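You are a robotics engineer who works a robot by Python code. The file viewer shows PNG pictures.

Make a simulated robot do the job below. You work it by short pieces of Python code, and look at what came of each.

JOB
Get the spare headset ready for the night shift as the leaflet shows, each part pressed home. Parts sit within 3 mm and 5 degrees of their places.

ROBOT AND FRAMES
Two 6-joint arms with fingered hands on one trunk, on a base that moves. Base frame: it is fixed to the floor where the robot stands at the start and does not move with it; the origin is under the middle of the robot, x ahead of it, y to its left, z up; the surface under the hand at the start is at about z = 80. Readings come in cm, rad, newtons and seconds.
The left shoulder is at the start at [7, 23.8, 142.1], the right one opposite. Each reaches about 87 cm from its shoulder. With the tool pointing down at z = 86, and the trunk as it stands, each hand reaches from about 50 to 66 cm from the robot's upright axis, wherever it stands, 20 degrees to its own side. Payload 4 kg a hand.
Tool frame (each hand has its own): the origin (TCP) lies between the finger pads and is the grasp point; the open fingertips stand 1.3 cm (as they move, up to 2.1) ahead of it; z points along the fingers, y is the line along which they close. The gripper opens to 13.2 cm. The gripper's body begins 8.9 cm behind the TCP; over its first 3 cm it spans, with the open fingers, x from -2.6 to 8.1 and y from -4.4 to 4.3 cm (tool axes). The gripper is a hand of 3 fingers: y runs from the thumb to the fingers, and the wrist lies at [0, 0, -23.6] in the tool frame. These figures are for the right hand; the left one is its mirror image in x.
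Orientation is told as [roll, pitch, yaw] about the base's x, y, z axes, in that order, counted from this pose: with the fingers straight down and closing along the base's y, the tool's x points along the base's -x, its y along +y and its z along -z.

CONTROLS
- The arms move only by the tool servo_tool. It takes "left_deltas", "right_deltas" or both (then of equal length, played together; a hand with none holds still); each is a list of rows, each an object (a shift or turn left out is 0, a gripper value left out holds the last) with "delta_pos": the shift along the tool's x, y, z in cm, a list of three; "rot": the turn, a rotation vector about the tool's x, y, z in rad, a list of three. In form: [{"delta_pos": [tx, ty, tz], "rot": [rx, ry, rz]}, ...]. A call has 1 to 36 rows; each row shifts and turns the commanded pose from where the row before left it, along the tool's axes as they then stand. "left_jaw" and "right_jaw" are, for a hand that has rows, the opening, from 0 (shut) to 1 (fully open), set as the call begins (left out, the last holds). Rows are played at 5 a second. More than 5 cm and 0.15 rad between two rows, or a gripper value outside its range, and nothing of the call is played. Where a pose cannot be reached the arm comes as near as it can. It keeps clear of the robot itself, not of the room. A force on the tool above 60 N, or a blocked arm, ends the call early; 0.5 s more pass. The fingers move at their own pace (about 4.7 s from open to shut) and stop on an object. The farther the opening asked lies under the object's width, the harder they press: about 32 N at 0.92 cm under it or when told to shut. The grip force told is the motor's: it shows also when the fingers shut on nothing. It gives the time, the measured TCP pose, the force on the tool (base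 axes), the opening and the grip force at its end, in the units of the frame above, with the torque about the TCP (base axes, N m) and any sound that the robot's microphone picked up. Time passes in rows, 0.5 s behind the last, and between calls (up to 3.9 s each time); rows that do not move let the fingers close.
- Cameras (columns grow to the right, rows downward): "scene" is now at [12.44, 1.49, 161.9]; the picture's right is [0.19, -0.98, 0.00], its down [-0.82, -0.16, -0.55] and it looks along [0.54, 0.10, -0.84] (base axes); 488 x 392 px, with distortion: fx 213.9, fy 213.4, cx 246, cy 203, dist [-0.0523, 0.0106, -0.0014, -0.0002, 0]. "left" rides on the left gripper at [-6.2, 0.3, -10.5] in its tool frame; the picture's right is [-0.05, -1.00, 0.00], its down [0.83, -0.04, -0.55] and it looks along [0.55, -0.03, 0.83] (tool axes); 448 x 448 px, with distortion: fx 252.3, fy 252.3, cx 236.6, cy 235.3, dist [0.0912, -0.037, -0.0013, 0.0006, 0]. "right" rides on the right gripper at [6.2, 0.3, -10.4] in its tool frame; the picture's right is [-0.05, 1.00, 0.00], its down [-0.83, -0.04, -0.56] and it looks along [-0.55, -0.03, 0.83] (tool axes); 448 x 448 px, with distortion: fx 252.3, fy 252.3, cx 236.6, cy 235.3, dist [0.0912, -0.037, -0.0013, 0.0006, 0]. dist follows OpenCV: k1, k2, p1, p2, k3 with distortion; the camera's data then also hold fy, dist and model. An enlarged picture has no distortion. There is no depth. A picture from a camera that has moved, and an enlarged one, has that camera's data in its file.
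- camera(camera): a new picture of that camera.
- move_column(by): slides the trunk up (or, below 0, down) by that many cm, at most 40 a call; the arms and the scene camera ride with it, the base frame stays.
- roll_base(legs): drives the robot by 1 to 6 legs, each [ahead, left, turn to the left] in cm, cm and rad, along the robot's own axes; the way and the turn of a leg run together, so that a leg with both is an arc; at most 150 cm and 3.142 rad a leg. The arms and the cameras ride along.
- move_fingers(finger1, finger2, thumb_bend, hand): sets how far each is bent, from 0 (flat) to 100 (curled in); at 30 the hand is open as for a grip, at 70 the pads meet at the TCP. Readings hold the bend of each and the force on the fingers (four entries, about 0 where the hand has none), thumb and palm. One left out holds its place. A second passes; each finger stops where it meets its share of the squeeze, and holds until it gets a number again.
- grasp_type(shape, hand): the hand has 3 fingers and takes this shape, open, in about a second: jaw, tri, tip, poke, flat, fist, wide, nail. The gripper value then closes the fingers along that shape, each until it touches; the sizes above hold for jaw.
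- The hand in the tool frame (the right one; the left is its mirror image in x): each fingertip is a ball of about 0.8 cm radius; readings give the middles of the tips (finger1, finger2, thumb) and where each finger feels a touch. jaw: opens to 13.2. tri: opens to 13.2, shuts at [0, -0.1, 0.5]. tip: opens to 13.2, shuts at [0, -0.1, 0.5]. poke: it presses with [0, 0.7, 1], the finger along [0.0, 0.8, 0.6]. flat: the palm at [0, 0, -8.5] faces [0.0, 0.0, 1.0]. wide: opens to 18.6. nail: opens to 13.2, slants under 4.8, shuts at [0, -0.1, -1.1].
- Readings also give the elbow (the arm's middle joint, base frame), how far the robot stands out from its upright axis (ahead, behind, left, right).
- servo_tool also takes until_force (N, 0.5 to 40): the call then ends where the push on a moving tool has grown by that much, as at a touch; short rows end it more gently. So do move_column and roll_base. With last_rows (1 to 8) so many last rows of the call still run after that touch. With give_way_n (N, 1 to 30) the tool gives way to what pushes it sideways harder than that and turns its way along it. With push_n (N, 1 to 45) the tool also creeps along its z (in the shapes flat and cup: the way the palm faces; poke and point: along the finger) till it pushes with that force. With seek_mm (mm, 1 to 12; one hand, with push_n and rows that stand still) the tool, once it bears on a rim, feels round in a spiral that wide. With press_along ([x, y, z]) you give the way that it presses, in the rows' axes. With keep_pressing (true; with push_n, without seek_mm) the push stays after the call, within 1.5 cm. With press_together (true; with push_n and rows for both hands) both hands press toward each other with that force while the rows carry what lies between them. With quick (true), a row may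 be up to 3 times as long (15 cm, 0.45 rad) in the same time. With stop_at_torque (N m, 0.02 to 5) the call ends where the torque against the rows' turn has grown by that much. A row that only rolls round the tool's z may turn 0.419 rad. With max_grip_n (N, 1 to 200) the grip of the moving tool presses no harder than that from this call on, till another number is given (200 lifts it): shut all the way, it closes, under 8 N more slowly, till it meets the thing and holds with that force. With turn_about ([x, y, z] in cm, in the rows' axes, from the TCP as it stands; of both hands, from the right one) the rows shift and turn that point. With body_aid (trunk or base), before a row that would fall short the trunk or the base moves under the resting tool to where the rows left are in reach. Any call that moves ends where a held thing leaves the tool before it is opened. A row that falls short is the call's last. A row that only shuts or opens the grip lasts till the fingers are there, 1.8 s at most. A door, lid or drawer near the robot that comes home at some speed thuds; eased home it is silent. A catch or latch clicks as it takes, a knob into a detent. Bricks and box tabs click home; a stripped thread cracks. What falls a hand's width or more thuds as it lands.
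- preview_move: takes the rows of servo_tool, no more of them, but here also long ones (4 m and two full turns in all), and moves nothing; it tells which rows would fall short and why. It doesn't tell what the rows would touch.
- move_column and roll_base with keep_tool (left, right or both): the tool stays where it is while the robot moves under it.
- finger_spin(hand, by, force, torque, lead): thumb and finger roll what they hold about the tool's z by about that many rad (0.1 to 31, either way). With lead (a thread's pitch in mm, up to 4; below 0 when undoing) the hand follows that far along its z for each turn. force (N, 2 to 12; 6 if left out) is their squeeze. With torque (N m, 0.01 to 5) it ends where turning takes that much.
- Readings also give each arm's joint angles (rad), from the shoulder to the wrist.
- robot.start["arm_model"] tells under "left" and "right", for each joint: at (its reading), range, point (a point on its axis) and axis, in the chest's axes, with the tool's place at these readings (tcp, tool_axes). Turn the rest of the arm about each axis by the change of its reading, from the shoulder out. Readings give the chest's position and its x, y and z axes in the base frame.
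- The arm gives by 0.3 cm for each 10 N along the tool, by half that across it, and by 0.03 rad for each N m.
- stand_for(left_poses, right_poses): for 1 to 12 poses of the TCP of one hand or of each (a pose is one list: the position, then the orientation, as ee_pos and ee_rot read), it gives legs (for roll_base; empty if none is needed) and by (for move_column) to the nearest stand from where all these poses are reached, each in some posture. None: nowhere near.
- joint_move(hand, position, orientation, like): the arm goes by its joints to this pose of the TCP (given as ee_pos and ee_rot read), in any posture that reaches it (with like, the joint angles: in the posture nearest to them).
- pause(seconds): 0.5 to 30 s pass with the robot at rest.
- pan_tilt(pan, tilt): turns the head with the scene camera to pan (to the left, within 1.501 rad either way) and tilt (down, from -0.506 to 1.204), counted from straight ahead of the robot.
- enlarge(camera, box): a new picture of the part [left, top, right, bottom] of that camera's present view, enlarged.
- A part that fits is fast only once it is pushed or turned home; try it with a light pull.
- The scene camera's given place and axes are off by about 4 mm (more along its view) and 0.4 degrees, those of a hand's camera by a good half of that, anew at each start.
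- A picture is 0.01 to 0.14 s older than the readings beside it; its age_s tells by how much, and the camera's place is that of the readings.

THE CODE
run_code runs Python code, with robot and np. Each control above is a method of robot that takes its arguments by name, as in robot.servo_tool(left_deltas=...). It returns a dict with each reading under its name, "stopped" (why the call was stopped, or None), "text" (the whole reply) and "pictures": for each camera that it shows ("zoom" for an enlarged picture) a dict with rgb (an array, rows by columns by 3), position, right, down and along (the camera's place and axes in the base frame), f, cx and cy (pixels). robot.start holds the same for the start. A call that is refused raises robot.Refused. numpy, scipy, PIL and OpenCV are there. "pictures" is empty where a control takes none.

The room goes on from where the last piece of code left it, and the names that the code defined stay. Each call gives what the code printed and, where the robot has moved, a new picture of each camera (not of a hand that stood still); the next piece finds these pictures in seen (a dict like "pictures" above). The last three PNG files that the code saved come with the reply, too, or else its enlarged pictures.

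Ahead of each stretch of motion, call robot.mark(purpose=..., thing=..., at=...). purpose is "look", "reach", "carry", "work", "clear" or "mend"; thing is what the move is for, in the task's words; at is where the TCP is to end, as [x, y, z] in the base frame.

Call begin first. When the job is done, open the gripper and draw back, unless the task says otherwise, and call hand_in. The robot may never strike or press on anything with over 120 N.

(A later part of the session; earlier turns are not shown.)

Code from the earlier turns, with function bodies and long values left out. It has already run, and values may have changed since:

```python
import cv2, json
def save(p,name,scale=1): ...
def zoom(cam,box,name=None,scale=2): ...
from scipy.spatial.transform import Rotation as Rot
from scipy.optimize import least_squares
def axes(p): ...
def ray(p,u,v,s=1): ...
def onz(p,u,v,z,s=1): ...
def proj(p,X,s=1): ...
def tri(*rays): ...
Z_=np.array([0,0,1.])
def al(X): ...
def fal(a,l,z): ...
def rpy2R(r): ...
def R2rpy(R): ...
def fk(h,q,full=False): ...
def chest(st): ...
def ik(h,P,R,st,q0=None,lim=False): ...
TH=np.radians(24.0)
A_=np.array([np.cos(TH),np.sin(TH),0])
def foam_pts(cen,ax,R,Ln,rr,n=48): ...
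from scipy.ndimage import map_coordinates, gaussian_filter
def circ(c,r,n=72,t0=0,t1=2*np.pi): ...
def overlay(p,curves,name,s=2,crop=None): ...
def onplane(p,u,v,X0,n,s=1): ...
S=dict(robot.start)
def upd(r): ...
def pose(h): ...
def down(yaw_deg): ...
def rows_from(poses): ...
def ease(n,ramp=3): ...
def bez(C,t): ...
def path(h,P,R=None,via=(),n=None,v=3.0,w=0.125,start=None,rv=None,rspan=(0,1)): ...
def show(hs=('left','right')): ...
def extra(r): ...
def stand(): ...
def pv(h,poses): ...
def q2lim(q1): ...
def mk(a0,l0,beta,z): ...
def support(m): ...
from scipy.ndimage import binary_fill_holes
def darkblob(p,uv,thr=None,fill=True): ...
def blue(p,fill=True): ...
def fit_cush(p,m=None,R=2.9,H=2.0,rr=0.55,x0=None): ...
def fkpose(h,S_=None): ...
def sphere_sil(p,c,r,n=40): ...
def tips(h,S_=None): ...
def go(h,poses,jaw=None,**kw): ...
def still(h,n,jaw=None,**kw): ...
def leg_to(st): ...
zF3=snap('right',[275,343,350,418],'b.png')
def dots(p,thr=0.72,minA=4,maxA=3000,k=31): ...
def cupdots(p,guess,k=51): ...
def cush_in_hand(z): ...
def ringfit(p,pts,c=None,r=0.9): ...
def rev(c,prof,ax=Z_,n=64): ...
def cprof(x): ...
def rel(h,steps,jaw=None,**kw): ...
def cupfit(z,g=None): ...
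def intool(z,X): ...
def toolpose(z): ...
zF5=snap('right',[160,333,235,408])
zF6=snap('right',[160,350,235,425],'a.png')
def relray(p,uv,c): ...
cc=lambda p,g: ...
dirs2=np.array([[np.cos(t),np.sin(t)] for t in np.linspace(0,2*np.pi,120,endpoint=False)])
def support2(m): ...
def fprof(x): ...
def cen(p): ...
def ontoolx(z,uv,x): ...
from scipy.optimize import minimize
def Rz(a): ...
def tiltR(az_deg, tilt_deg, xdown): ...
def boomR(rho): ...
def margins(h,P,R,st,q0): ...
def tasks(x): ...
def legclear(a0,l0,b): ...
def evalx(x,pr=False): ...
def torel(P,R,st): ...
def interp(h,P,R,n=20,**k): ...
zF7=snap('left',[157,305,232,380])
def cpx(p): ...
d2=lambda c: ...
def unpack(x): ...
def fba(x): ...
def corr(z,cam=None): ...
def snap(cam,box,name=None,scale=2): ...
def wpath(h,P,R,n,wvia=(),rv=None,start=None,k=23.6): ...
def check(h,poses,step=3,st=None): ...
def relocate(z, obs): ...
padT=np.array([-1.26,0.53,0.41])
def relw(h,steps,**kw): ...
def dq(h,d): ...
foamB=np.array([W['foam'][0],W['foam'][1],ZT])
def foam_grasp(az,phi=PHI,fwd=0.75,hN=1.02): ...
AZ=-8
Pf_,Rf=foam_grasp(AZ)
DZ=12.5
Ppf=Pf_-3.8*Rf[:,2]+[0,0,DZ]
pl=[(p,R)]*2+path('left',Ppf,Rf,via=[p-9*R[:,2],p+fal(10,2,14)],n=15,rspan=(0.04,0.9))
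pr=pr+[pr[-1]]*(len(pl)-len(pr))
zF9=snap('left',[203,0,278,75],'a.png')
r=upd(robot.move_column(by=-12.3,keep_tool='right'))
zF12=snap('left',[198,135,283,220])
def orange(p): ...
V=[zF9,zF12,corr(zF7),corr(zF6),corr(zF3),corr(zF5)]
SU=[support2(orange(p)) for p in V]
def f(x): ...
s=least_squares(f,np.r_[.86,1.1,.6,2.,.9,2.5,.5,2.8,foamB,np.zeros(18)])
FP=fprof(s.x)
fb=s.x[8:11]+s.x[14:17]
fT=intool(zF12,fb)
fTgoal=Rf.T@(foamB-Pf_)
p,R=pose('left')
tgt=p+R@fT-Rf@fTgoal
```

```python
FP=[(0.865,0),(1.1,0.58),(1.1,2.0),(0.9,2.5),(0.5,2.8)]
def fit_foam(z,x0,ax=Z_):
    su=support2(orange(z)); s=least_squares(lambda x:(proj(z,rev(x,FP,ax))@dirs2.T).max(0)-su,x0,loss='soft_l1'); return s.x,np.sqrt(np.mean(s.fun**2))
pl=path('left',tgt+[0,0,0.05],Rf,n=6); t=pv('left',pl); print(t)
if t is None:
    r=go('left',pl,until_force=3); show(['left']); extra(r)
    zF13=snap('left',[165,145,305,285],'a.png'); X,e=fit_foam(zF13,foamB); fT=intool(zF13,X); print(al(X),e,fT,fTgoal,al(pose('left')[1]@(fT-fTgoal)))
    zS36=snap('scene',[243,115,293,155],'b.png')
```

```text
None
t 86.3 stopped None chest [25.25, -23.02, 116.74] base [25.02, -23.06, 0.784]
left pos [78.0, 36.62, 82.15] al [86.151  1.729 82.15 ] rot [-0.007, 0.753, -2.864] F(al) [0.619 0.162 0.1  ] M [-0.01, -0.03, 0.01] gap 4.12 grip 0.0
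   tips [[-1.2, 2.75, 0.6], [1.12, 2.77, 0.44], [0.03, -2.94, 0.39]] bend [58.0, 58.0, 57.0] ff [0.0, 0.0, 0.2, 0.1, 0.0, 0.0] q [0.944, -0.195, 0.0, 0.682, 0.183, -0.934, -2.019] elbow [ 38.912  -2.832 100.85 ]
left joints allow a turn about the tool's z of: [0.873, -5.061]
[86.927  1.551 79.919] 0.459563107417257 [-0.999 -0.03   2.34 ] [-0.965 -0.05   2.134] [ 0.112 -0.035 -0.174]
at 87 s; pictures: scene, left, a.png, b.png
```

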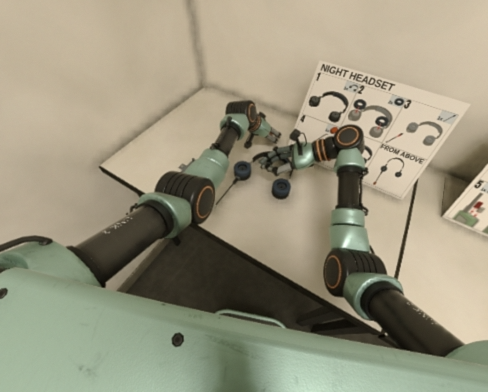

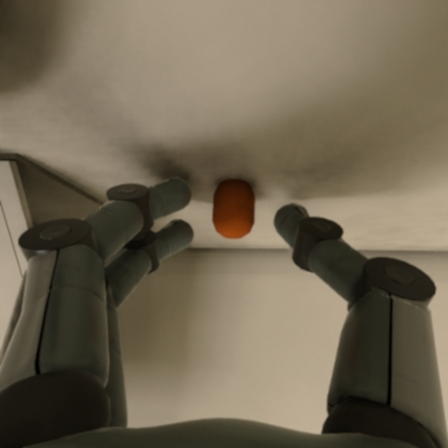

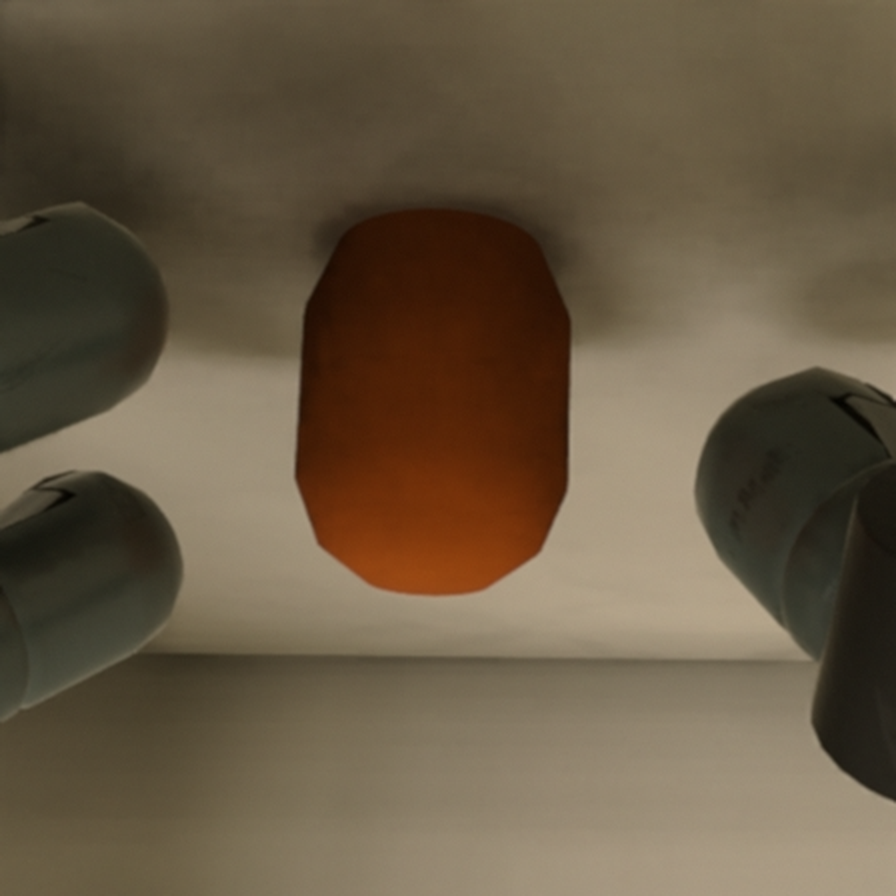

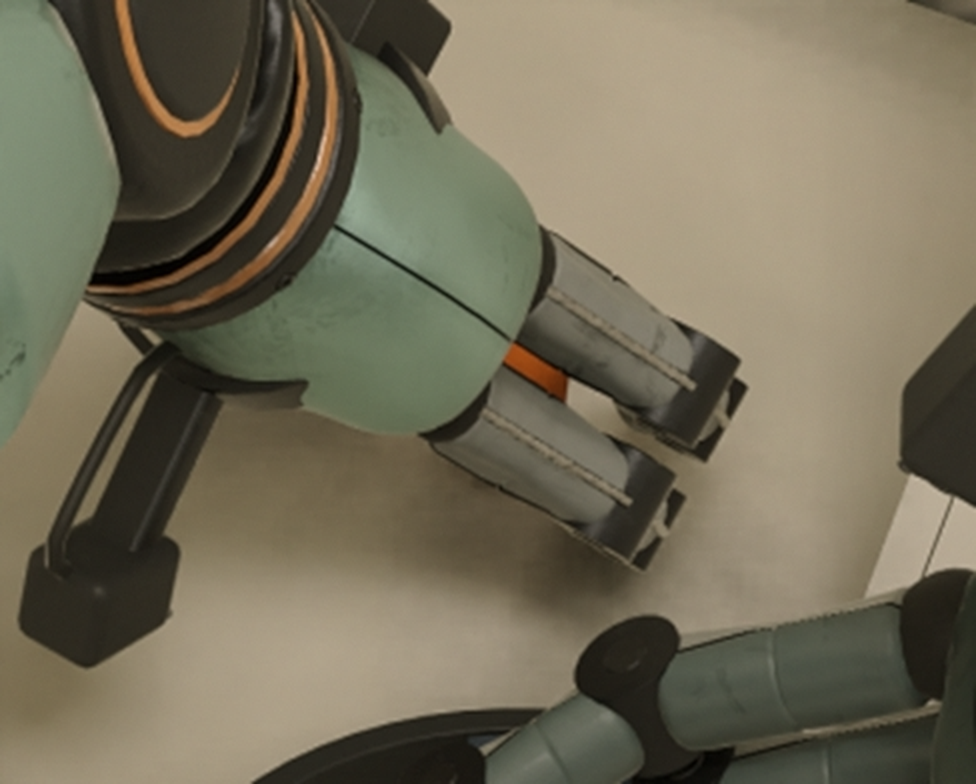

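```python
r=relw('left',[(.1,-.01,-.15)]+[(0,0,0)]*6,jaw=0.06,max_grip_n=7); show(['left']); extra(r)
zF14=snap('left',[165,145,305,285],'a.png')
overlay(zF14,[rev(toolpose(zF14)[0]+toolpose(zF14)[1]@fTgoal,FP)],'b.png')
```

```text
t 90.1 stopped None chest [25.23, -23.07, 116.74] base [25.03, -23.06, 0.784]
left pos [78.07, 36.75, 82.24] al [86.268  1.819 82.24 ] rot [-0.006, 0.753, -2.862] F(al) [ 0.051 -0.132  1.7  ] M [-0.02, -0.01, -0.03] gap 1.79 grip 7.2
   tips [[-1.26, 1.61, 0.46], [1.18, 1.43, 0.52], [0.04, -1.61, 0.33]] bend [65.0, 66.0, 65.0] ff [3.6, 2.8, 0.2, 0.1, 4.7, 0.0] q [0.953, -0.195, 0.0, 0.66, 0.188, -0.922, -2.023] elbow [ 39.033  -2.831 100.85 ]
left_mean force: [0.4, -0.74, 1.65]
left_touch: [[-1.13, 1.29, 1.04], [0.76, 1.13, 0.46], [0.03, -0.8, 0.3]]
right_mean force: [0.11, -0.15, 0.4]
left joints allow a turn about the tool's z of: [0.873, -5.061]
at 90 s; pictures: scene, left, a.png, b.png
```

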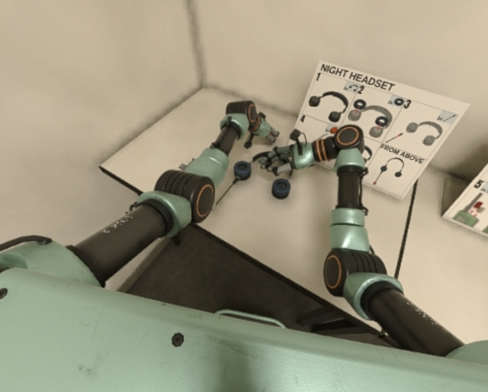

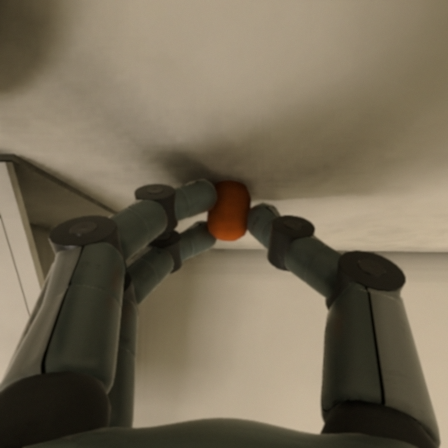

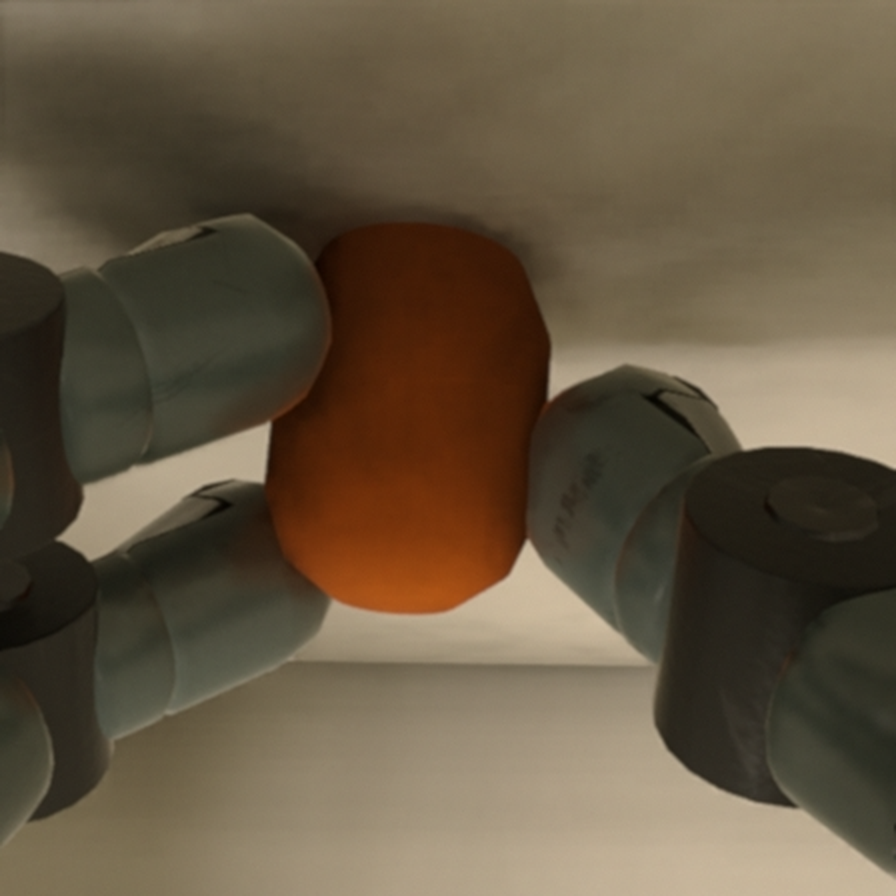

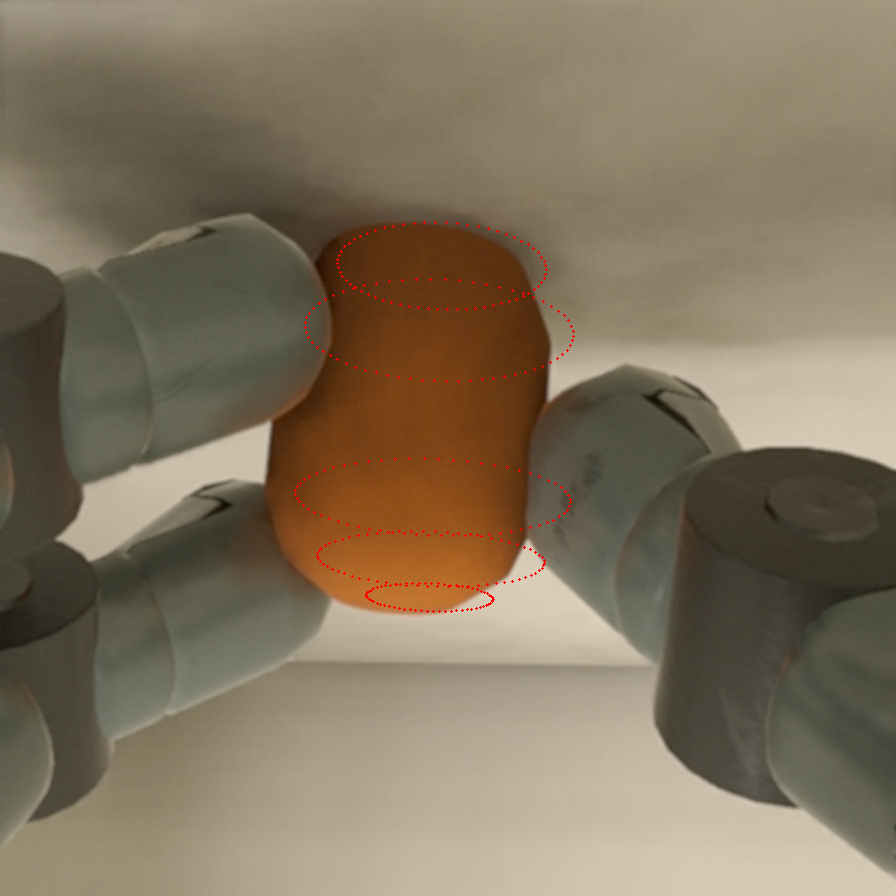

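```python
def foam_edge(z):
    m=orange(z); a=gaussian_filter(z['rgb'].astype(float),(.8,.8,0))
    cs=max(cv2.findContours(m.astype(np.uint8),cv2.RETR_EXTERNAL,cv2.CHAIN_APPROX_NONE)[0],key=len)[:,0].astype(float)
    c=cs.mean(0); n=(cs-c)/np.linalg.norm(cs-c,axis=1)[:,None]; o=np.clip(np.round(cs+6*n).astype(int),0,np.array(m.shape[::-1])-1); col=a[o[:,1],o[:,0]]
    ok=(col[:,0]>1.06*col[:,1])&(col[:,0]>35)
    ok=np.convolve(np.r_[ok[-6:],ok,ok[:6]].astype(float),np.ones(13)/13,'valid')>0.95
    return (cs+0.4*n)[ok],m
def sdist(z,P,pts):
    h=cv2.convexHull(proj(z,P).astype(np.float32),returnPoints=False)[:,0]; U=proj(z,P)[h]; E=np.roll(U,-1,0)-U; N=np.c_[E[:,1],-E[:,0]]; N/=np.linalg.norm(N,axis=1)[:,None]+1e-12
    if ((U.mean(0)-U[0])@N[0])>0: N=-N
    return (pts@N.T-(U*N).sum(1)).max(1)
def foam_in_hand(z,b0,ax0,name=None):
    pts,m=foam_edge(z); p,R=toolpose(z); u=np.cross(ax0,[0,1,0]); u/=np.linalg.norm(u); v=np.cross(ax0,u)
    def mk_(x): ax=ax0+x[3]*u+x[4]*v; ax/=np.linalg.norm(ax); return x[:3]-1.4*ax,ax
    def f(x): b,ax=mk_(x); return np.r_[sdist(z,rev(p+R@b,FP,R@ax),pts),x[3:]*5]
    s=least_squares(f,np.r_[b0+1.4*ax0,0,0],loss='soft_l1',diff_step=None); b,ax=mk_(s.x)
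    if name:
        z2=dict(z); im=z['rgb'].copy(); im[pts[:,1].round().astype(int),pts[:,0].round().astype(int)]=(0,255,0); z2['rgb']=im; overlay(z2,[rev(p+R@b,FP,R@ax)],name)
    return b,ax,np.degrees(s.x[3:]),np.sqrt(np.mean(s.fun**2)),len(pts)
ax0=Rf.T@Z_
print(foam_in_hand(zF13,fTgoal,ax0)); print(foam_in_hand(zF14,fTgoal,ax0))
robot.mark(purpose='carry',thing='orange mic foam to the end of the boom',at=[float(x) for x in fal(47,0.3,82)])
r=relw('left',[(0,0,.2),(-.1,0,.5),(-.4,0,.9),(-.6,0,.7),(-.4,0,.3)],jaw=0.03,max_grip_n=13); show(['left']); extra(r)
zF15=snap('left',[188,168,273,253],'a.png'); print(foam_in_hand(zF15,fTgoal,ax0,'b.png'))
```

```text
(array([-0.955, -0.035,  2.398]), array([ 0.665, -0.   , -0.746]), array([-1.286,  0.019]), np.float64(0.5794030652835608), 513)
(array([-0.867,  0.065,  2.207]), array([ 0.638,  0.082, -0.766]), array([-3.227, -4.745]), np.float64(6.395016015236968), 535)
t 91.7 stopped None chest [25.24, -23.04, 116.74] base [25.02, -23.06, 0.784]
left pos [76.64, 36.08, 84.46] al [84.689  1.788 84.46 ] rot [-0.004, 0.75, -2.863] F(al) [0.203 0.457 0.1  ] M [0.0, -0.01, -0.03] gap 1.73 grip 9.1
   tips [[-1.22, 1.46, 0.47], [1.25, 1.5, 0.45], [0.04, -1.61, 0.33]] bend [66.0, 66.0, 65.0] ff [2.7, 3.9, 0.0, 0.0, 7.0, 0.1] q [0.867, -0.201, 0.0, 0.899, 0.159, -1.073, -2.0] elbow [37.769 -3.188 98.5  ]
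left_touch: [[-0.8, 0.98, 0.79], [0.8, 0.98, 0.39], [0.04, -0.86, 0.34]]
left joints allow a turn about the tool's z of: [0.873, -4.887]
(array([-0.831,  0.038,  2.22 ]), array([ 0.62 ,  0.087, -0.78 ]), array([-4.555, -5.028]), np.float64(12.133985768952853), 871)
at 92 s; pictures: scene, left, a.png, b.png
```

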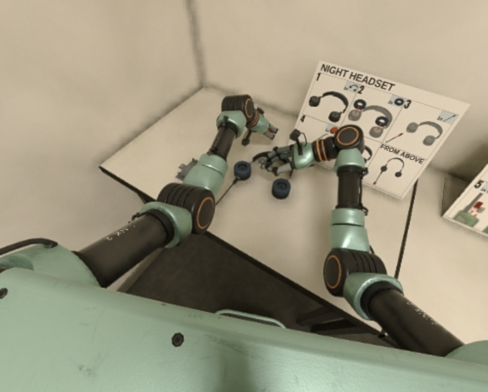

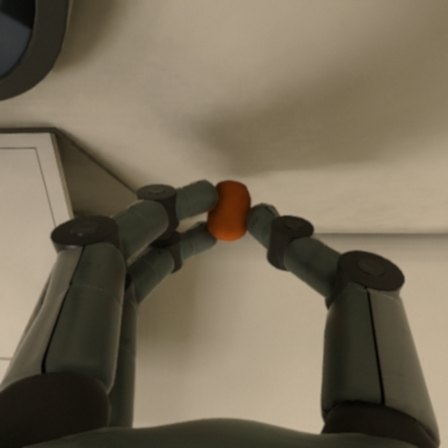

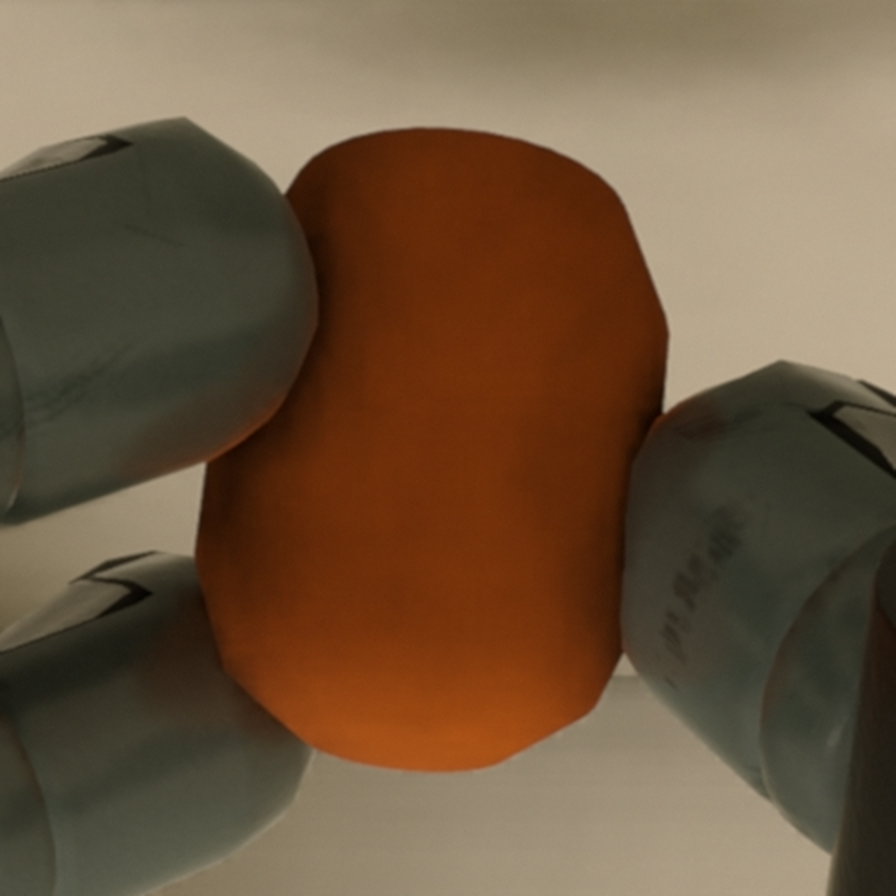

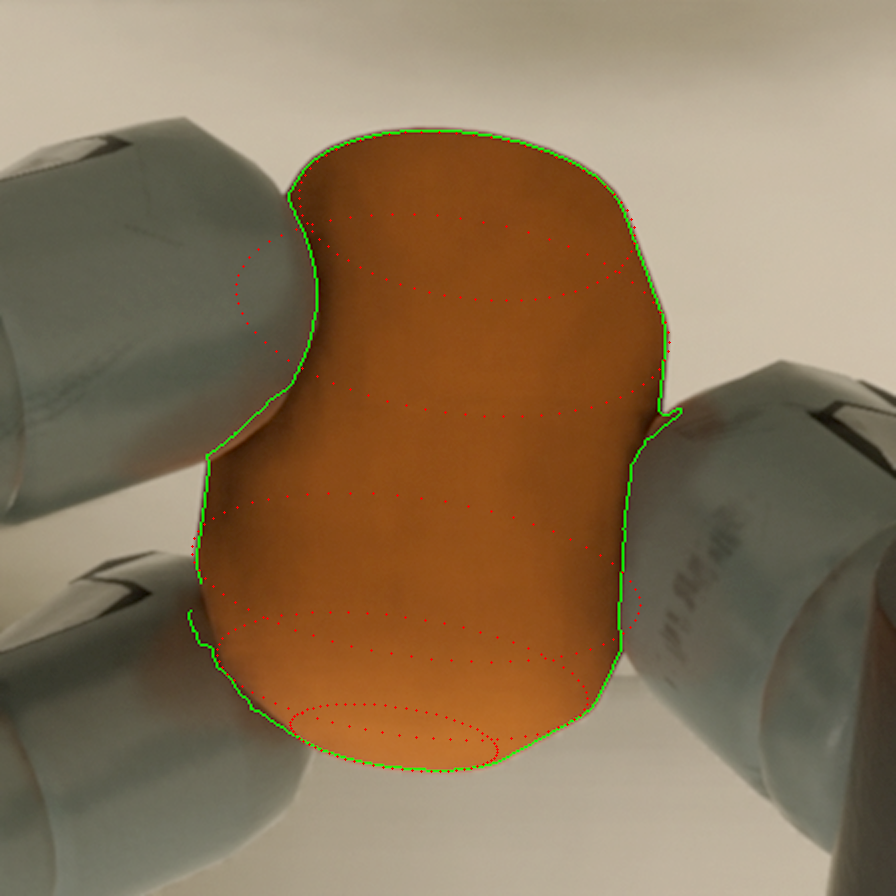

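```python
def foam_edge(z):
    m=orange(z); a=gaussian_filter(z['rgb'].astype(float),(.5,.5,0))
    cs=max(cv2.findContours(m.astype(np.uint8),cv2.RETR_EXTERNAL,cv2.CHAIN_APPROX_NONE)[0],key=len)[:,0].astype(float)
    t=np.roll(cs,-4,0)-np.roll(cs,4,0); n=np.c_[t[:,1],-t[:,0]]; n/=np.linalg.norm(n,axis=1)[:,None]+1e-9
    if ((cs-cs.mean(0))*n).sum()<0: n=-n
    ss=np.linspace(-5,7,49); G=np.array([map_coordinates(a[...,1],[(cs+s_*n)[:,1],(cs+s_*n)[:,0]],order=1,mode='nearest') for s_ in ss]).T
    ok=G[:,-1]>0.72*np.percentile(G[:,-1],75); ok=np.convolve(np.r_[ok[-5:],ok,ok[:5]].astype(float),np.ones(11)/11,'valid')>0.95
    off=ss[np.argmax(G>(G[:,:1]+G[:,-1:])/2,axis=1)]
    return (cs+off[:,None]*n)[ok],m
for z in (zF12,zF13):
    p,R=toolpose(z); print('standing',foam_in_hand(z,intool(z,foamB),R.T@Z_))
print(foam_in_hand(zF14,fTgoal,ax0))
res=foam_in_hand(zF15,fTgoal,ax0,'b.png'); print(res); bT,axT=res[:2]
T=np.array(S['left_fingertips']); d=T-bT; s_=d@axT; rad=d-np.outer(s_,axT); print('s',s_,'r',np.linalg.norm(rad,axis=1))
u=rad[2]/np.linalg.norm(rad[2]); v=np.cross(axT,u); print('azimuths',np.degrees(np.arctan2(rad@v,rad@u)))
```

```text
standing (array([-0.551, -0.031,  6.188]), array([ 0.676,  0.002, -0.736]), array([-0.136, -0.062]), np.float64(0.13100376759155022), 411)
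standing (array([-1.04 , -0.027,  2.252]), array([ 0.687, -0.005, -0.726]), array([0.357, 0.032]), np.float64(0.11582183286049637), 295)
(array([-0.972,  0.108,  2.063]), array([ 0.677,  0.041, -0.735]), array([-0.382, -2.346]), np.float64(0.09412286914134717), 131)
(array([-0.901,  0.073,  2.117]), array([ 0.624,  0.056, -0.78 ]), array([-4.341, -3.207]), np.float64(0.26509924689172104), 451)
s [1.162 2.721 1.886] r [1.84  1.427 1.832]
azimuths [ 123.98 -165.48    0.  ]
at 92 s; pictures: b.png
```

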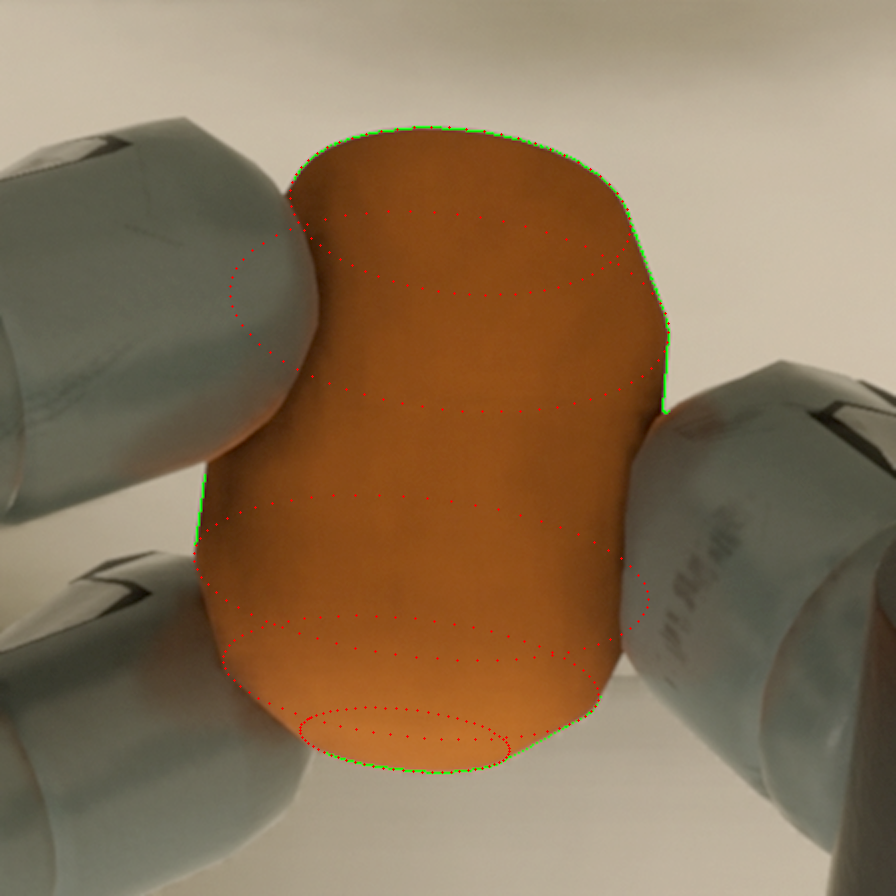

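```python
r=upd(robot.move_column(by=10.3,keep_tool='right')); show(); extra(r)
zF16=snap('left',[188,168,273,253]); res=foam_in_hand(zF16,bT,ax0,'b.png'); print(res); bT,axT=res[:2]
T=np.array(S['left_fingertips'])
def put_rot(bT,axT,T,dirw=A_,bias=0.0):
    d=T-bT; rad=d-np.outer(d@axT,axT); e=rad[2]-rad[1]; e/=np.linalg.norm(e); up=np.cross(axT,e); up*=np.sign(up@(rad[0]-rad[1]))
    up=up+bias*e; up/=np.linalg.norm(up)
    Mt=np.array([-axT,np.cross(up,-axT),up]).T; upw=Z_-dirw*(dirw@Z_); upw/=np.linalg.norm(upw); Mw=np.array([dirw,np.cross(upw,dirw),upw]).T
    return Mw@Mt.T,rad@up
Rp,hs=put_rot(bT,axT,T); print(hs,al(Rp[:,2]),al(Rp[:,1]))
Mc=fal(47.9,.3,81.17)
Pp=Mc-1.3*A_+[0,0,0.9]-Rp@bT; print(al(Pp))
p0,Ra=pose('left'); rv=Rot.from_matrix(Ra.T@Rp).as_rotvec(); print(rv)
if rv[2]>0: a_=np.linalg.norm(rv); rv=rv/a_*(a_-2*np.pi)
pl=path('left',Pp,Rp,via=[fal(62,6,96),Pp+fal(-1,3,9)],n=27,rv=rv,rspan=(0,0.93))
check('left',pl,3); print(pv('left',pl))
```

```text
t 95.9 stopped None chest [25.29, -23.08, 127.04] base [25.02, -23.06, 0.784]
left pos [76.58, 36.05, 94.86] al [84.622  1.785 94.86 ] rot [-0.005, 0.751, -2.863] F(al) [-0.101  0.264  0.3  ] M [0.02, 0.0, 0.01] gap 1.73 grip 9.3
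   tips [[-1.22, 1.46, 0.47], [1.25, 1.5, 0.45], [0.04, -1.61, 0.33]] bend [66.0, 66.0, 65.0] ff [2.7, 3.9, 0.0, 0.1, 7.0, 0.0] q [0.867, -0.201, 0.0, 0.899, 0.159, -1.073, -2.0] elbow [ 37.878  -3.236 108.87 ]
right pos [63.18, 20.15, 88.48] al [65.914 -7.29  88.48 ] rot [0.002, 1.052, -0.755] F(al) [-0.01   0.223  0.4  ] M [-0.02, -0.02, -0.02] gap 0.01 grip 2.6
   tips [[1.21, 0.37, 0.41], [-1.21, 0.4, 0.51], [-0.05, -0.4, 0.32]] bend [72.0, 72.0, 70.0] ff [0.0, 0.0, 0.0, 0.0, 0.0, 0.0] q [0.56, -0.136, 0.0, 1.058, 0.935, -1.56, 0.061] elbow [ 45.046 -40.022 101.78 ]
left_touch: [[-0.77, 1.08, 0.72], [0.79, 0.96, 0.43], [0.05, -0.75, 0.25]]
(array([-0.905,  0.073,  2.115]), array([ 0.626,  0.056, -0.778]), array([-4.182, -3.226]), np.float64(0.19799066567255622), 455)
[ 1.629 -0.201 -0.201] [ 0.778  0.239 -0.581] [-0.056  0.948  0.314]
[44.393 -0.083 82.597]
[-0.192  0.539 -2.986]
left 0 [84.6  1.8 94.9] [ 0.88 -0.2   0.    0.87  0.17 -1.06 -2.  ] add 0.26 elb [ 38.  -3. 109.]
left 3 [81.4  2.3 95. ] [ 0.72 -0.18  0.    1.13  0.2  -1.14 -1.81] add 0.23 elb [ 35.  -4. 105.]
left 6 [75.8  3.1 95. ] [ 0.5  -0.14  0.    1.47  0.27 -1.2  -1.44] add 0.16 elb [ 29.  -5. 101.]
left 9 [70.1  3.6 94.8] [ 0.29 -0.1   0.    1.74  0.31 -1.19 -1.04] add 0.19 elb [24. -6. 97.]
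left 12 [64.4  3.8 94.3] [ 0.09 -0.07  0.    1.96  0.32 -1.13 -0.64] add 0.28 elb [17. -7. 96.]
left 15 [58.8  3.8 93.3] [-0.12 -0.06  0.    2.13  0.28 -1.05 -0.23] add 0.31 elb [11. -9. 95.]
left 18 [53.3  3.3 91.8] [-0.33 -0.08  0.    2.26  0.21 -0.95  0.16] add 0.24 elb [  5. -12.  96.]
left 21 [48.2  2.4 89.3] [-0.52 -0.15  0.    2.32  0.15 -0.83  0.52] add 0.03 elb [  1. -16.  98.]
left 24 [44.7  0.8 85.3] [-0.66 -0.25  0.    2.28  0.1  -0.7   0.8 ] add -0.28 elb [ -1. -20. 101.]
left 27 [44.4 -0.1 82.6] [-0.67 -0.27  0.    2.2   0.13 -0.6   0.76] add -0.33 elb [ -1. -21. 101.]
row 22, 23, 24 (row 22: the arm would meet the robot's body; short by 1.1 cm and 0.07 rad; the last pose is in reach with the trunk moved by 10.0 cm; with body_aid the robot looks for a place from which the rows are in reach)
at 97 s; pictures: scene, left, b.png
```

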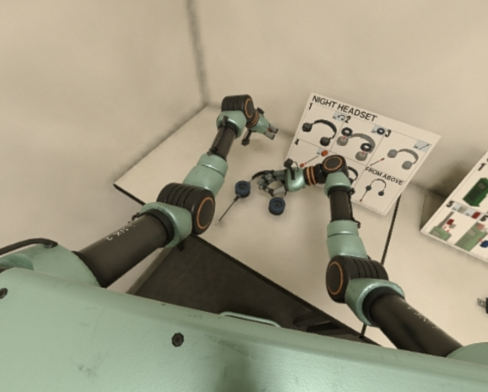

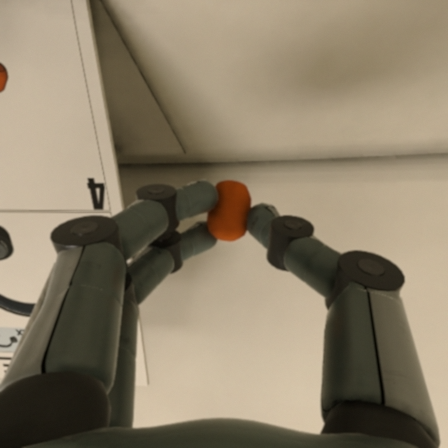

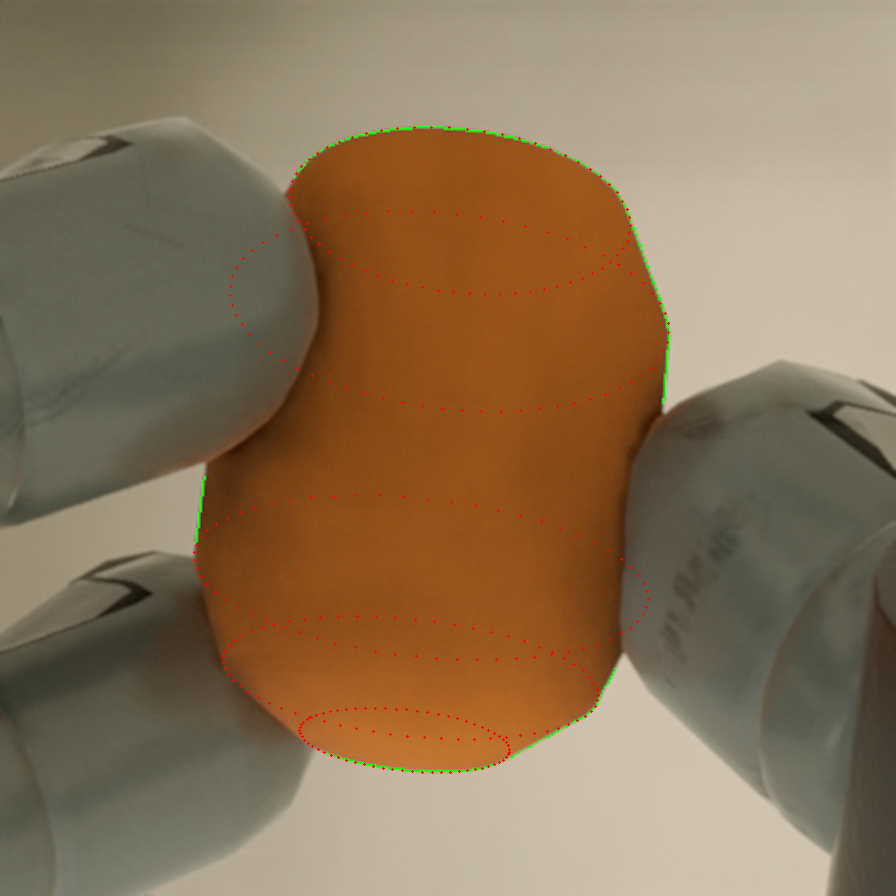

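```python
Pend=Mc+2.1*A_-Rp@bT
def ev(x,pr=False):
    a0,l0,b,psi=x; out=[(legclear(a0,l0,b)-2.5)*.06]; st=mk(a0,l0,b,127)
    Rh_=tiltR(psi,60,False); Ph_=fal(65.96,-1.6,84.9)-Rh_@padT
    for n,h,P,R,q0 in [('pre','left',Pp,Rp,[-.6,-.1,0,2.2,.2,-.7,.8]),('end','left',Pend,Rp,[-.6,-.1,0,2.2,.2,-.7,.8]),('hold','right',Ph_,Rh_,S['right_joint angles'])]:
        q,m,pts=margins(h,P,R,st,q0); m['elb2']=2.51-q[3]; out+=list(m.values())
        if pr: k=min(m,key=m.get); print('  ',n,q,k,round(m[k],2),round(m['add'],2),'elbow',al(pts[3]).round(0))
    return np.array(out)
st0=stand(); x0=np.r_[al([st0[0],st0[1],0])[:2],np.degrees(st0[2]-TH),113]; print(x0); ev(x0,True)
for lam in (0.0003,0.00003):
    s=minimize(lambda x:np.log(np.exp(-20*ev(x)).sum())/20+lam*((x-x0)**2).sum(),x0,method='L-BFGS-B',options=dict(maxiter=30,eps=.05)); print(s.x,legclear(*s.x[:3])); ev(s.x,True)
```

```text
[ 13.25  -31.552  21.243 113.   ]
   pre [-0.675 -0.269  0.     2.203  0.126 -0.603  0.759] add -0.33 -0.33 elbow [ -1. -21. 101.]
   end [-0.567 -0.302  0.     2.114  0.069 -0.617  0.775] add -0.42 -0.42 elbow [  2. -21. 100.]
   hold [ 0.705 -0.218  0.     0.714  0.894 -1.386 -0.051] add 0.1 0.1 elbow [ 47. -37. 105.]
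[ 12.12  -39.302  28.212 107.17 ] 5.2011328629032665
   pre [-0.434 -0.033  0.     2.085  0.229 -0.73   0.856] add 0.38 0.38 elbow [ -2. -21.  97.]
   end [-0.338 -0.102  0.     1.985  0.193 -0.731  0.819] add 0.18 0.18 elbow [  2. -22.  96.]
   hold [ 0.75  -0.203  0.     0.638  0.921 -1.178  0.031] elb 0.15 0.17 elbow [ 47. -40. 106.]
[ 10.874 -50.744  41.709  91.551] 6.876282456179059
   pre [-0.019 -0.004  0.     1.724  0.462 -0.859  0.597] add 0.47 0.47 elbow [  2. -27.  95.]
   end [ 0.06  -0.07   0.     1.605  0.414 -0.824  0.57 ] add 0.27 0.27 elbow [  6. -27.  95.]
   hold [ 0.69  -0.155  0.     0.755  0.83  -0.818  0.366] elb 0.23 0.28 elbow [ 46. -45. 105.]
at 97 s; pictures: none, as the robot has not moved
```

```python
xD=[11.8,-41.5,30.5,105]; ev(xD,True); print(legclear(*xD[:3]))
r=upd(robot.roll_base(legs=[leg_to(mk(*xD[:3],127))],keep_tool='right')); show(); extra(r)
zR37=snap('right',[65,105,140,180],'a.png'); zR38=snap('right',[225,135,305,215])
sc=corr(robot.camera(camera='scene')['pictures']['scene'],'scene'); u,v=proj(sc,Mc)[0]; zS37=snap('scene',[u-14,v-16,u+19,v+11],'b.png'); zS38=snap('scene',[u-10,v-55,u+75,v+13],'c.png')
```

```text
pre [-0.36  -0.002  0.     2.033  0.279 -0.758  0.83 ] add 0.47 0.47 elbow [ -1. -22.  96.]
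   end [-0.267 -0.074  0.     1.93   0.24  -0.755  0.791] add 0.26 0.26 elbow [  2. -22.  95.]
   hold [ 0.753 -0.195  0.     0.634  0.924 -1.116  0.067] elb 0.15 0.2 elbow [ 47. -41. 106.]
5.325124975384805
t 101.5 stopped None chest [27.77, -33.12, 126.98] base [27.75, -33.68, 0.951]
left pos [68.94, 33.63, 94.91] al [76.658  2.682 94.91 ] rot [-0.004, 0.752, -2.702] F(al) [-0.487  0.874 -0.7  ] M [0.02, 0.01, -0.01] gap 1.66 grip 9.3
   tips [[-1.23, 1.51, 0.46], [1.25, 1.5, 0.45], [0.07, -1.65, 0.3]] bend [66.0, 66.0, 65.0] ff [2.8, 3.5, 0.0, 0.1, 6.7, 0.1] q [0.866, -0.201, 0.0, 0.902, 0.157, -1.075, -2.0] elbow [ 31.333 -10.218 109.14 ]
right pos [63.2, 19.92, 88.53] al [65.838 -7.508 88.53 ] rot [-0.009, 1.048, -0.764] F(al) [-0.163 -0.365 -0.6  ] M [0.01, 0.01, -0.02] gap 0.01 grip 3.3
   tips [[1.21, 0.37, 0.41], [-1.21, 0.4, 0.51], [-0.05, -0.4, 0.32]] bend [72.0, 72.0, 70.0] ff [0.0, 0.1, 0.0, 0.0, 0.0, 0.1] q [0.695, -0.098, 0.0, 0.845, 0.97, -1.381, 0.077] elbow [ 47.741 -44.517 104.47 ]
left_touch: [[-0.76, 1.0, 0.71], [0.91, 1.0, 0.37], [0.01, -0.91, 0.3]]
at 102 s; pictures: scene, left, a.png, b.png, c.png
```

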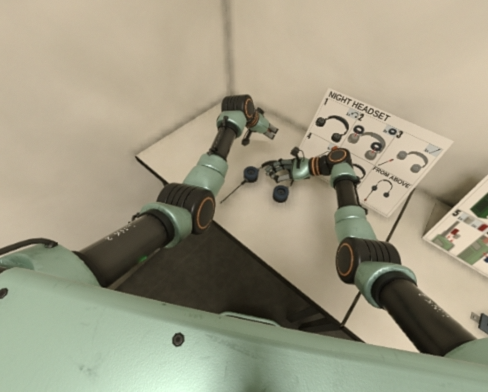

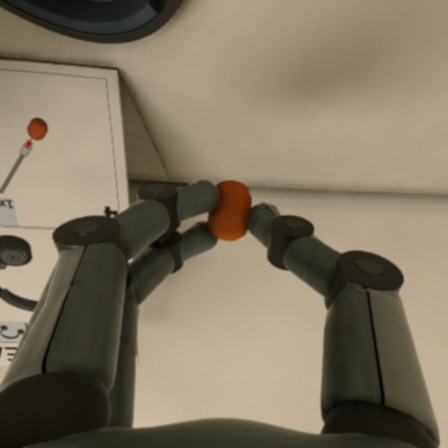

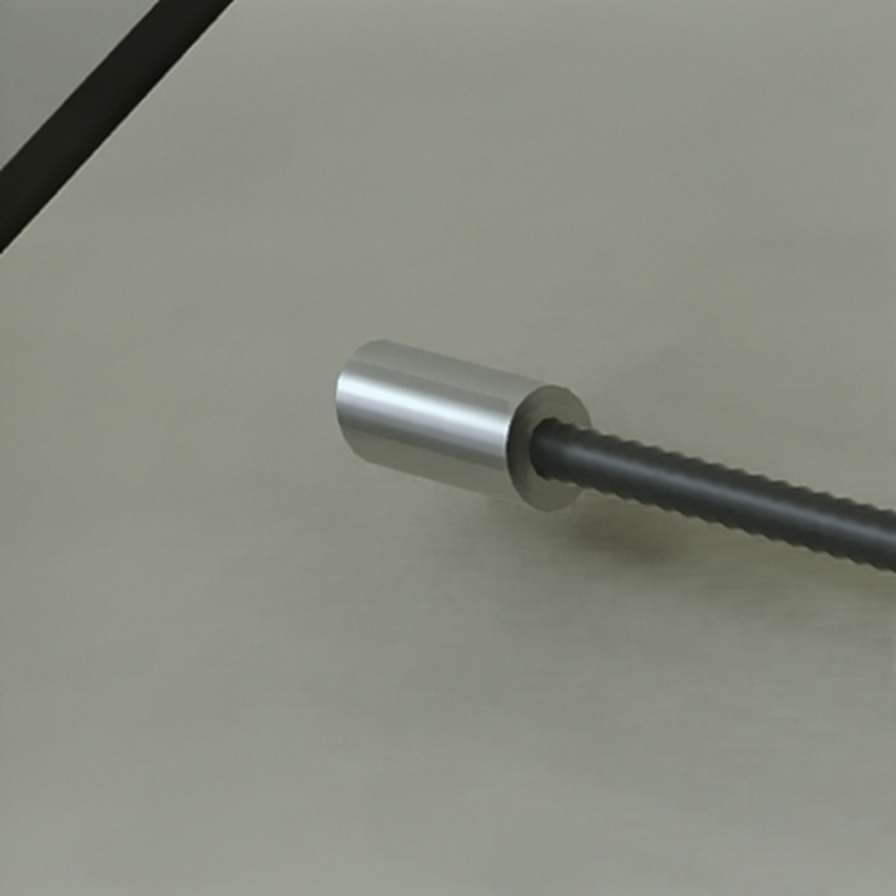

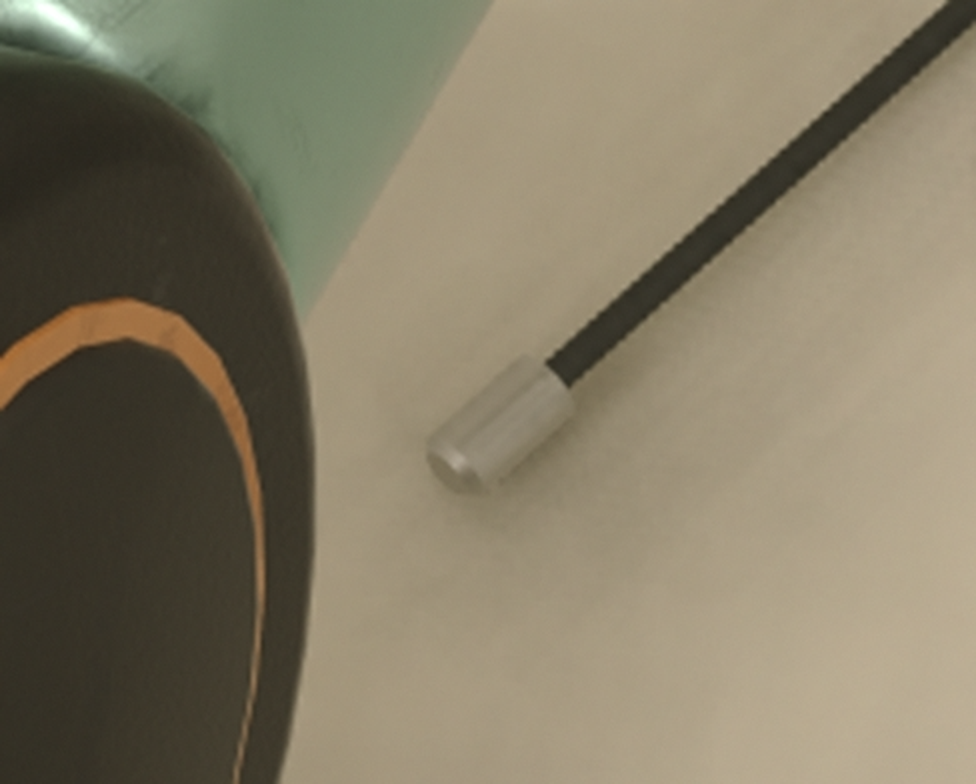

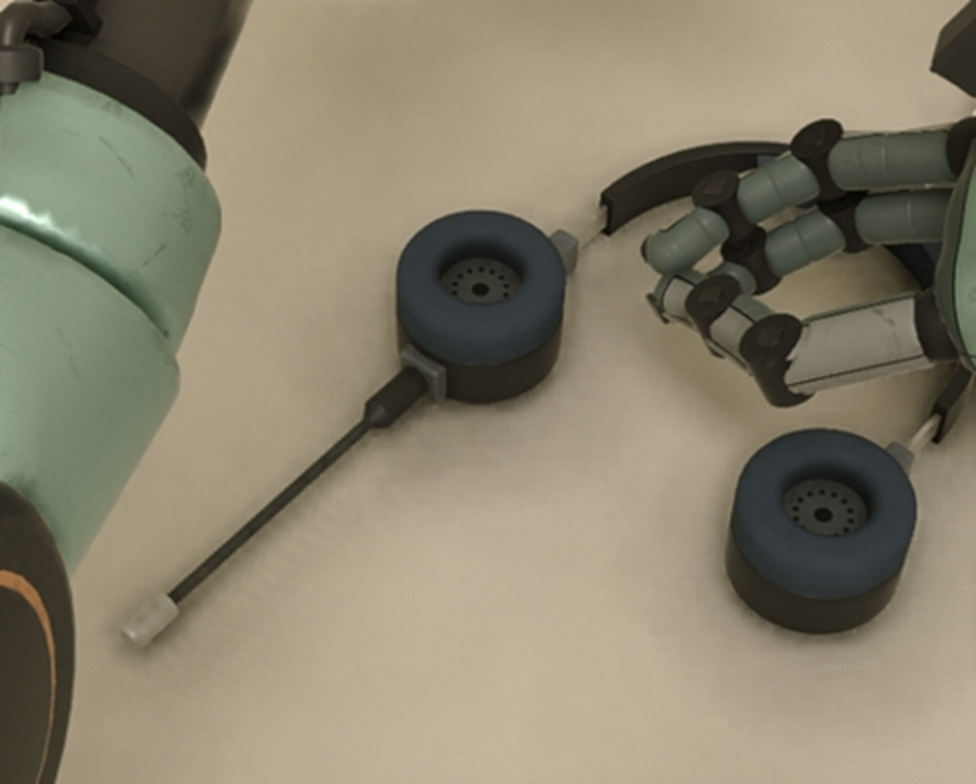

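```python
Me=onz(zS37,451,476,81.15,2); cLn=onz(zS38,480,289,82.88,2); cRn=onz(zS38,823,514,82.88,2); Ms=onz(zR37,550,448,81.15,2)
print(al(Me),al(Ms),al(cLn),al(cRn),np.degrees(np.arctan2(*al(cLn-Me)[[1,0]])))
X,e,n=cupfit(zR38); print(al(X),e,n)
zF17=snap('left',[188,168,273,253]); res=foam_in_hand(zF17,bT,ax0); print(res); bT,axT=res[:2]
dirw=(cLn-Me)*[1,1,0]; dirw/=np.linalg.norm(dirw)
Rp,hs=put_rot(bT,axT,T,dirw)
Mc=np.array([Me[0],Me[1],81.17]); Pp=Mc-1.3*dirw+[0,0,0.9]-Rp@bT
p0,Ra=pose('left'); rv=Rot.from_matrix(Ra.T@Rp).as_rotvec(); print(rv)
if rv[2]>0: a_=np.linalg.norm(rv); rv=rv/a_*(a_-2*np.pi)
pl=path('left',Pp,Rp,via=[fal(60,7,95),Pp+fal(-1,3,9)],n=28,rv=rv,rspan=(0,0.94))
Rh=tiltR(105,60,False); padT=np.array([-1.21,0.4,0.45]); Ph=cLn*[1,1,0]+fal(1.1,-1.85,84.95)-Rh@padT
pr=path('right',Ph+[0,0,0.6],Rh,via=[Ph+fal(0,-1,2.3)],n=8); pr=[pr[0]]*18+pr+[pr[-1]]*2
check('left',pl,4); print(max(np.linalg.norm(x['rot']) for x in rows_from(pl)))
r=robot.preview_move(left_deltas=rows_from(pl),right_deltas=rows_from(pr)); print(r['text'].split('\n')[0])
if r['text'].startswith('every'):
    robot.mark(purpose='carry',thing='orange mic foam to the end of the boom; right hand back over the left ear cup',at=[float(x) for x in Pp])
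    r=upd(robot.servo_tool(left_deltas=rows_from(pl),right_deltas=rows_from(pr))); show(); extra(r)
    zF18=snap('left',[140,80,320,260],'a.png'); print([al(t) for t in tips('right')])
```

```text
[47.899  0.143 81.15 ] [49.433  0.392 81.15 ] [65.205  0.31  82.88 ] [ 65.27  -14.069  82.88 ] 0.554471460627886
[64.946  0.549 82.778] 0.00456229298442385 8
(array([-0.884,  0.057,  2.154]), array([ 0.615,  0.043, -0.788]), array([-5.033, -2.459]), np.float64(0.2040429145755354), 431)
[-0.24   0.347 -2.896]
left 0 [76.7  2.7 94.9] [ 0.88 -0.19  0.    0.86  0.17 -1.05 -2.01] add 0.27 elb [ 31. -10. 109.]
left 4 [72.6  3.6 94.9] [ 0.72 -0.15  0.    1.14  0.25 -1.15 -1.72] add 0.32 elb [ 28. -10. 105.]
left 8 [66.6  4.3 94.5] [ 0.5  -0.07  0.    1.46  0.36 -1.2  -1.26] add 0.36 elb [ 22. -11. 100.]
left 12 [60.5  4.5 93.7] [ 0.29  0.01  0.    1.71  0.44 -1.17 -0.75] add 0.52 elb [ 16. -11.  97.]
left 16 [54.6  4.1 92.4] [ 0.08  0.09  0.    1.91  0.46 -1.09 -0.23] add 0.74 elb [  9. -13.  95.]
left 20 [49.1  3.  90.1] [-0.13  0.12  0.    2.05  0.42 -0.97  0.3 ] sing 0.72 elb [  3. -15.  95.]
left 24 [44.9  1.1 86.1] [-0.31  0.07  0.    2.09  0.32 -0.84  0.77] sing 0.59 elb [ -1. -19.  96.]
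left 28 [44.4 -0.2 82.6] [-0.35  0.01  0.    2.02  0.3  -0.75  0.82] add 0.5 elb [ -2. -22.  96.]
0.12352488061153555
every row is in reach
t 110.6 stopped None chest [27.74, -33.26, 126.91] base [27.75, -33.68, 0.951]
left pos [40.46, 17.79, 82.75] al [44.198 -0.205 82.75 ] rot [0.503, -0.858, 0.078] F(al) [ 0.507 -0.335 -0.4  ] M [-0.03, -0.01, 0.03] gap 1.63 grip 8.7
   tips [[-1.18, 1.47, 0.42], [1.24, 1.46, 0.46], [0.0, -1.51, 0.39]] bend [66.0, 66.0, 65.0] ff [3.4, 2.7, 0.0, 0.0, 6.6, 0.1] q [-0.361, 0.005, 0.0, 2.037, 0.297, -0.747, 0.819] elbow [ -2.001 -21.68   95.84 ]
right pos [60.89, 25.62, 86.82] al [66.046 -1.361 86.82 ] rot [0.003, 1.048, -0.89] F(al) [ 0.04  -0.894 -0.1  ] M [-0.06, -0.04, 0.01] gap 0.01 grip 3.1
   tips [[1.21, 0.37, 0.41], [-1.21, 0.4, 0.51], [-0.05, -0.4, 0.32]] bend [72.0, 72.0, 70.0] ff [0.0, 0.0, 0.1, 0.0, 0.0, 0.0] q [0.791, -0.188, 0.0, 0.597, 0.939, -1.11, 0.061] elbow [ 47.569 -41.091 106.98 ]
left_touch: [[-0.79, 0.96, 0.74], [0.75, 1.01, 0.56], [-0.02, -0.94, 0.3]]
left joints allow a turn about the tool's z of: [3.665, -2.094]
right joints allow a turn about the tool's z of: [2.967, -2.967]
[array([66.157, -0.339, 87.664]), array([66.476, -1.415, 85.518]), array([65.595, -1.22 , 86.616])]
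at 111 s; pictures: scene, right, left, a.png
```

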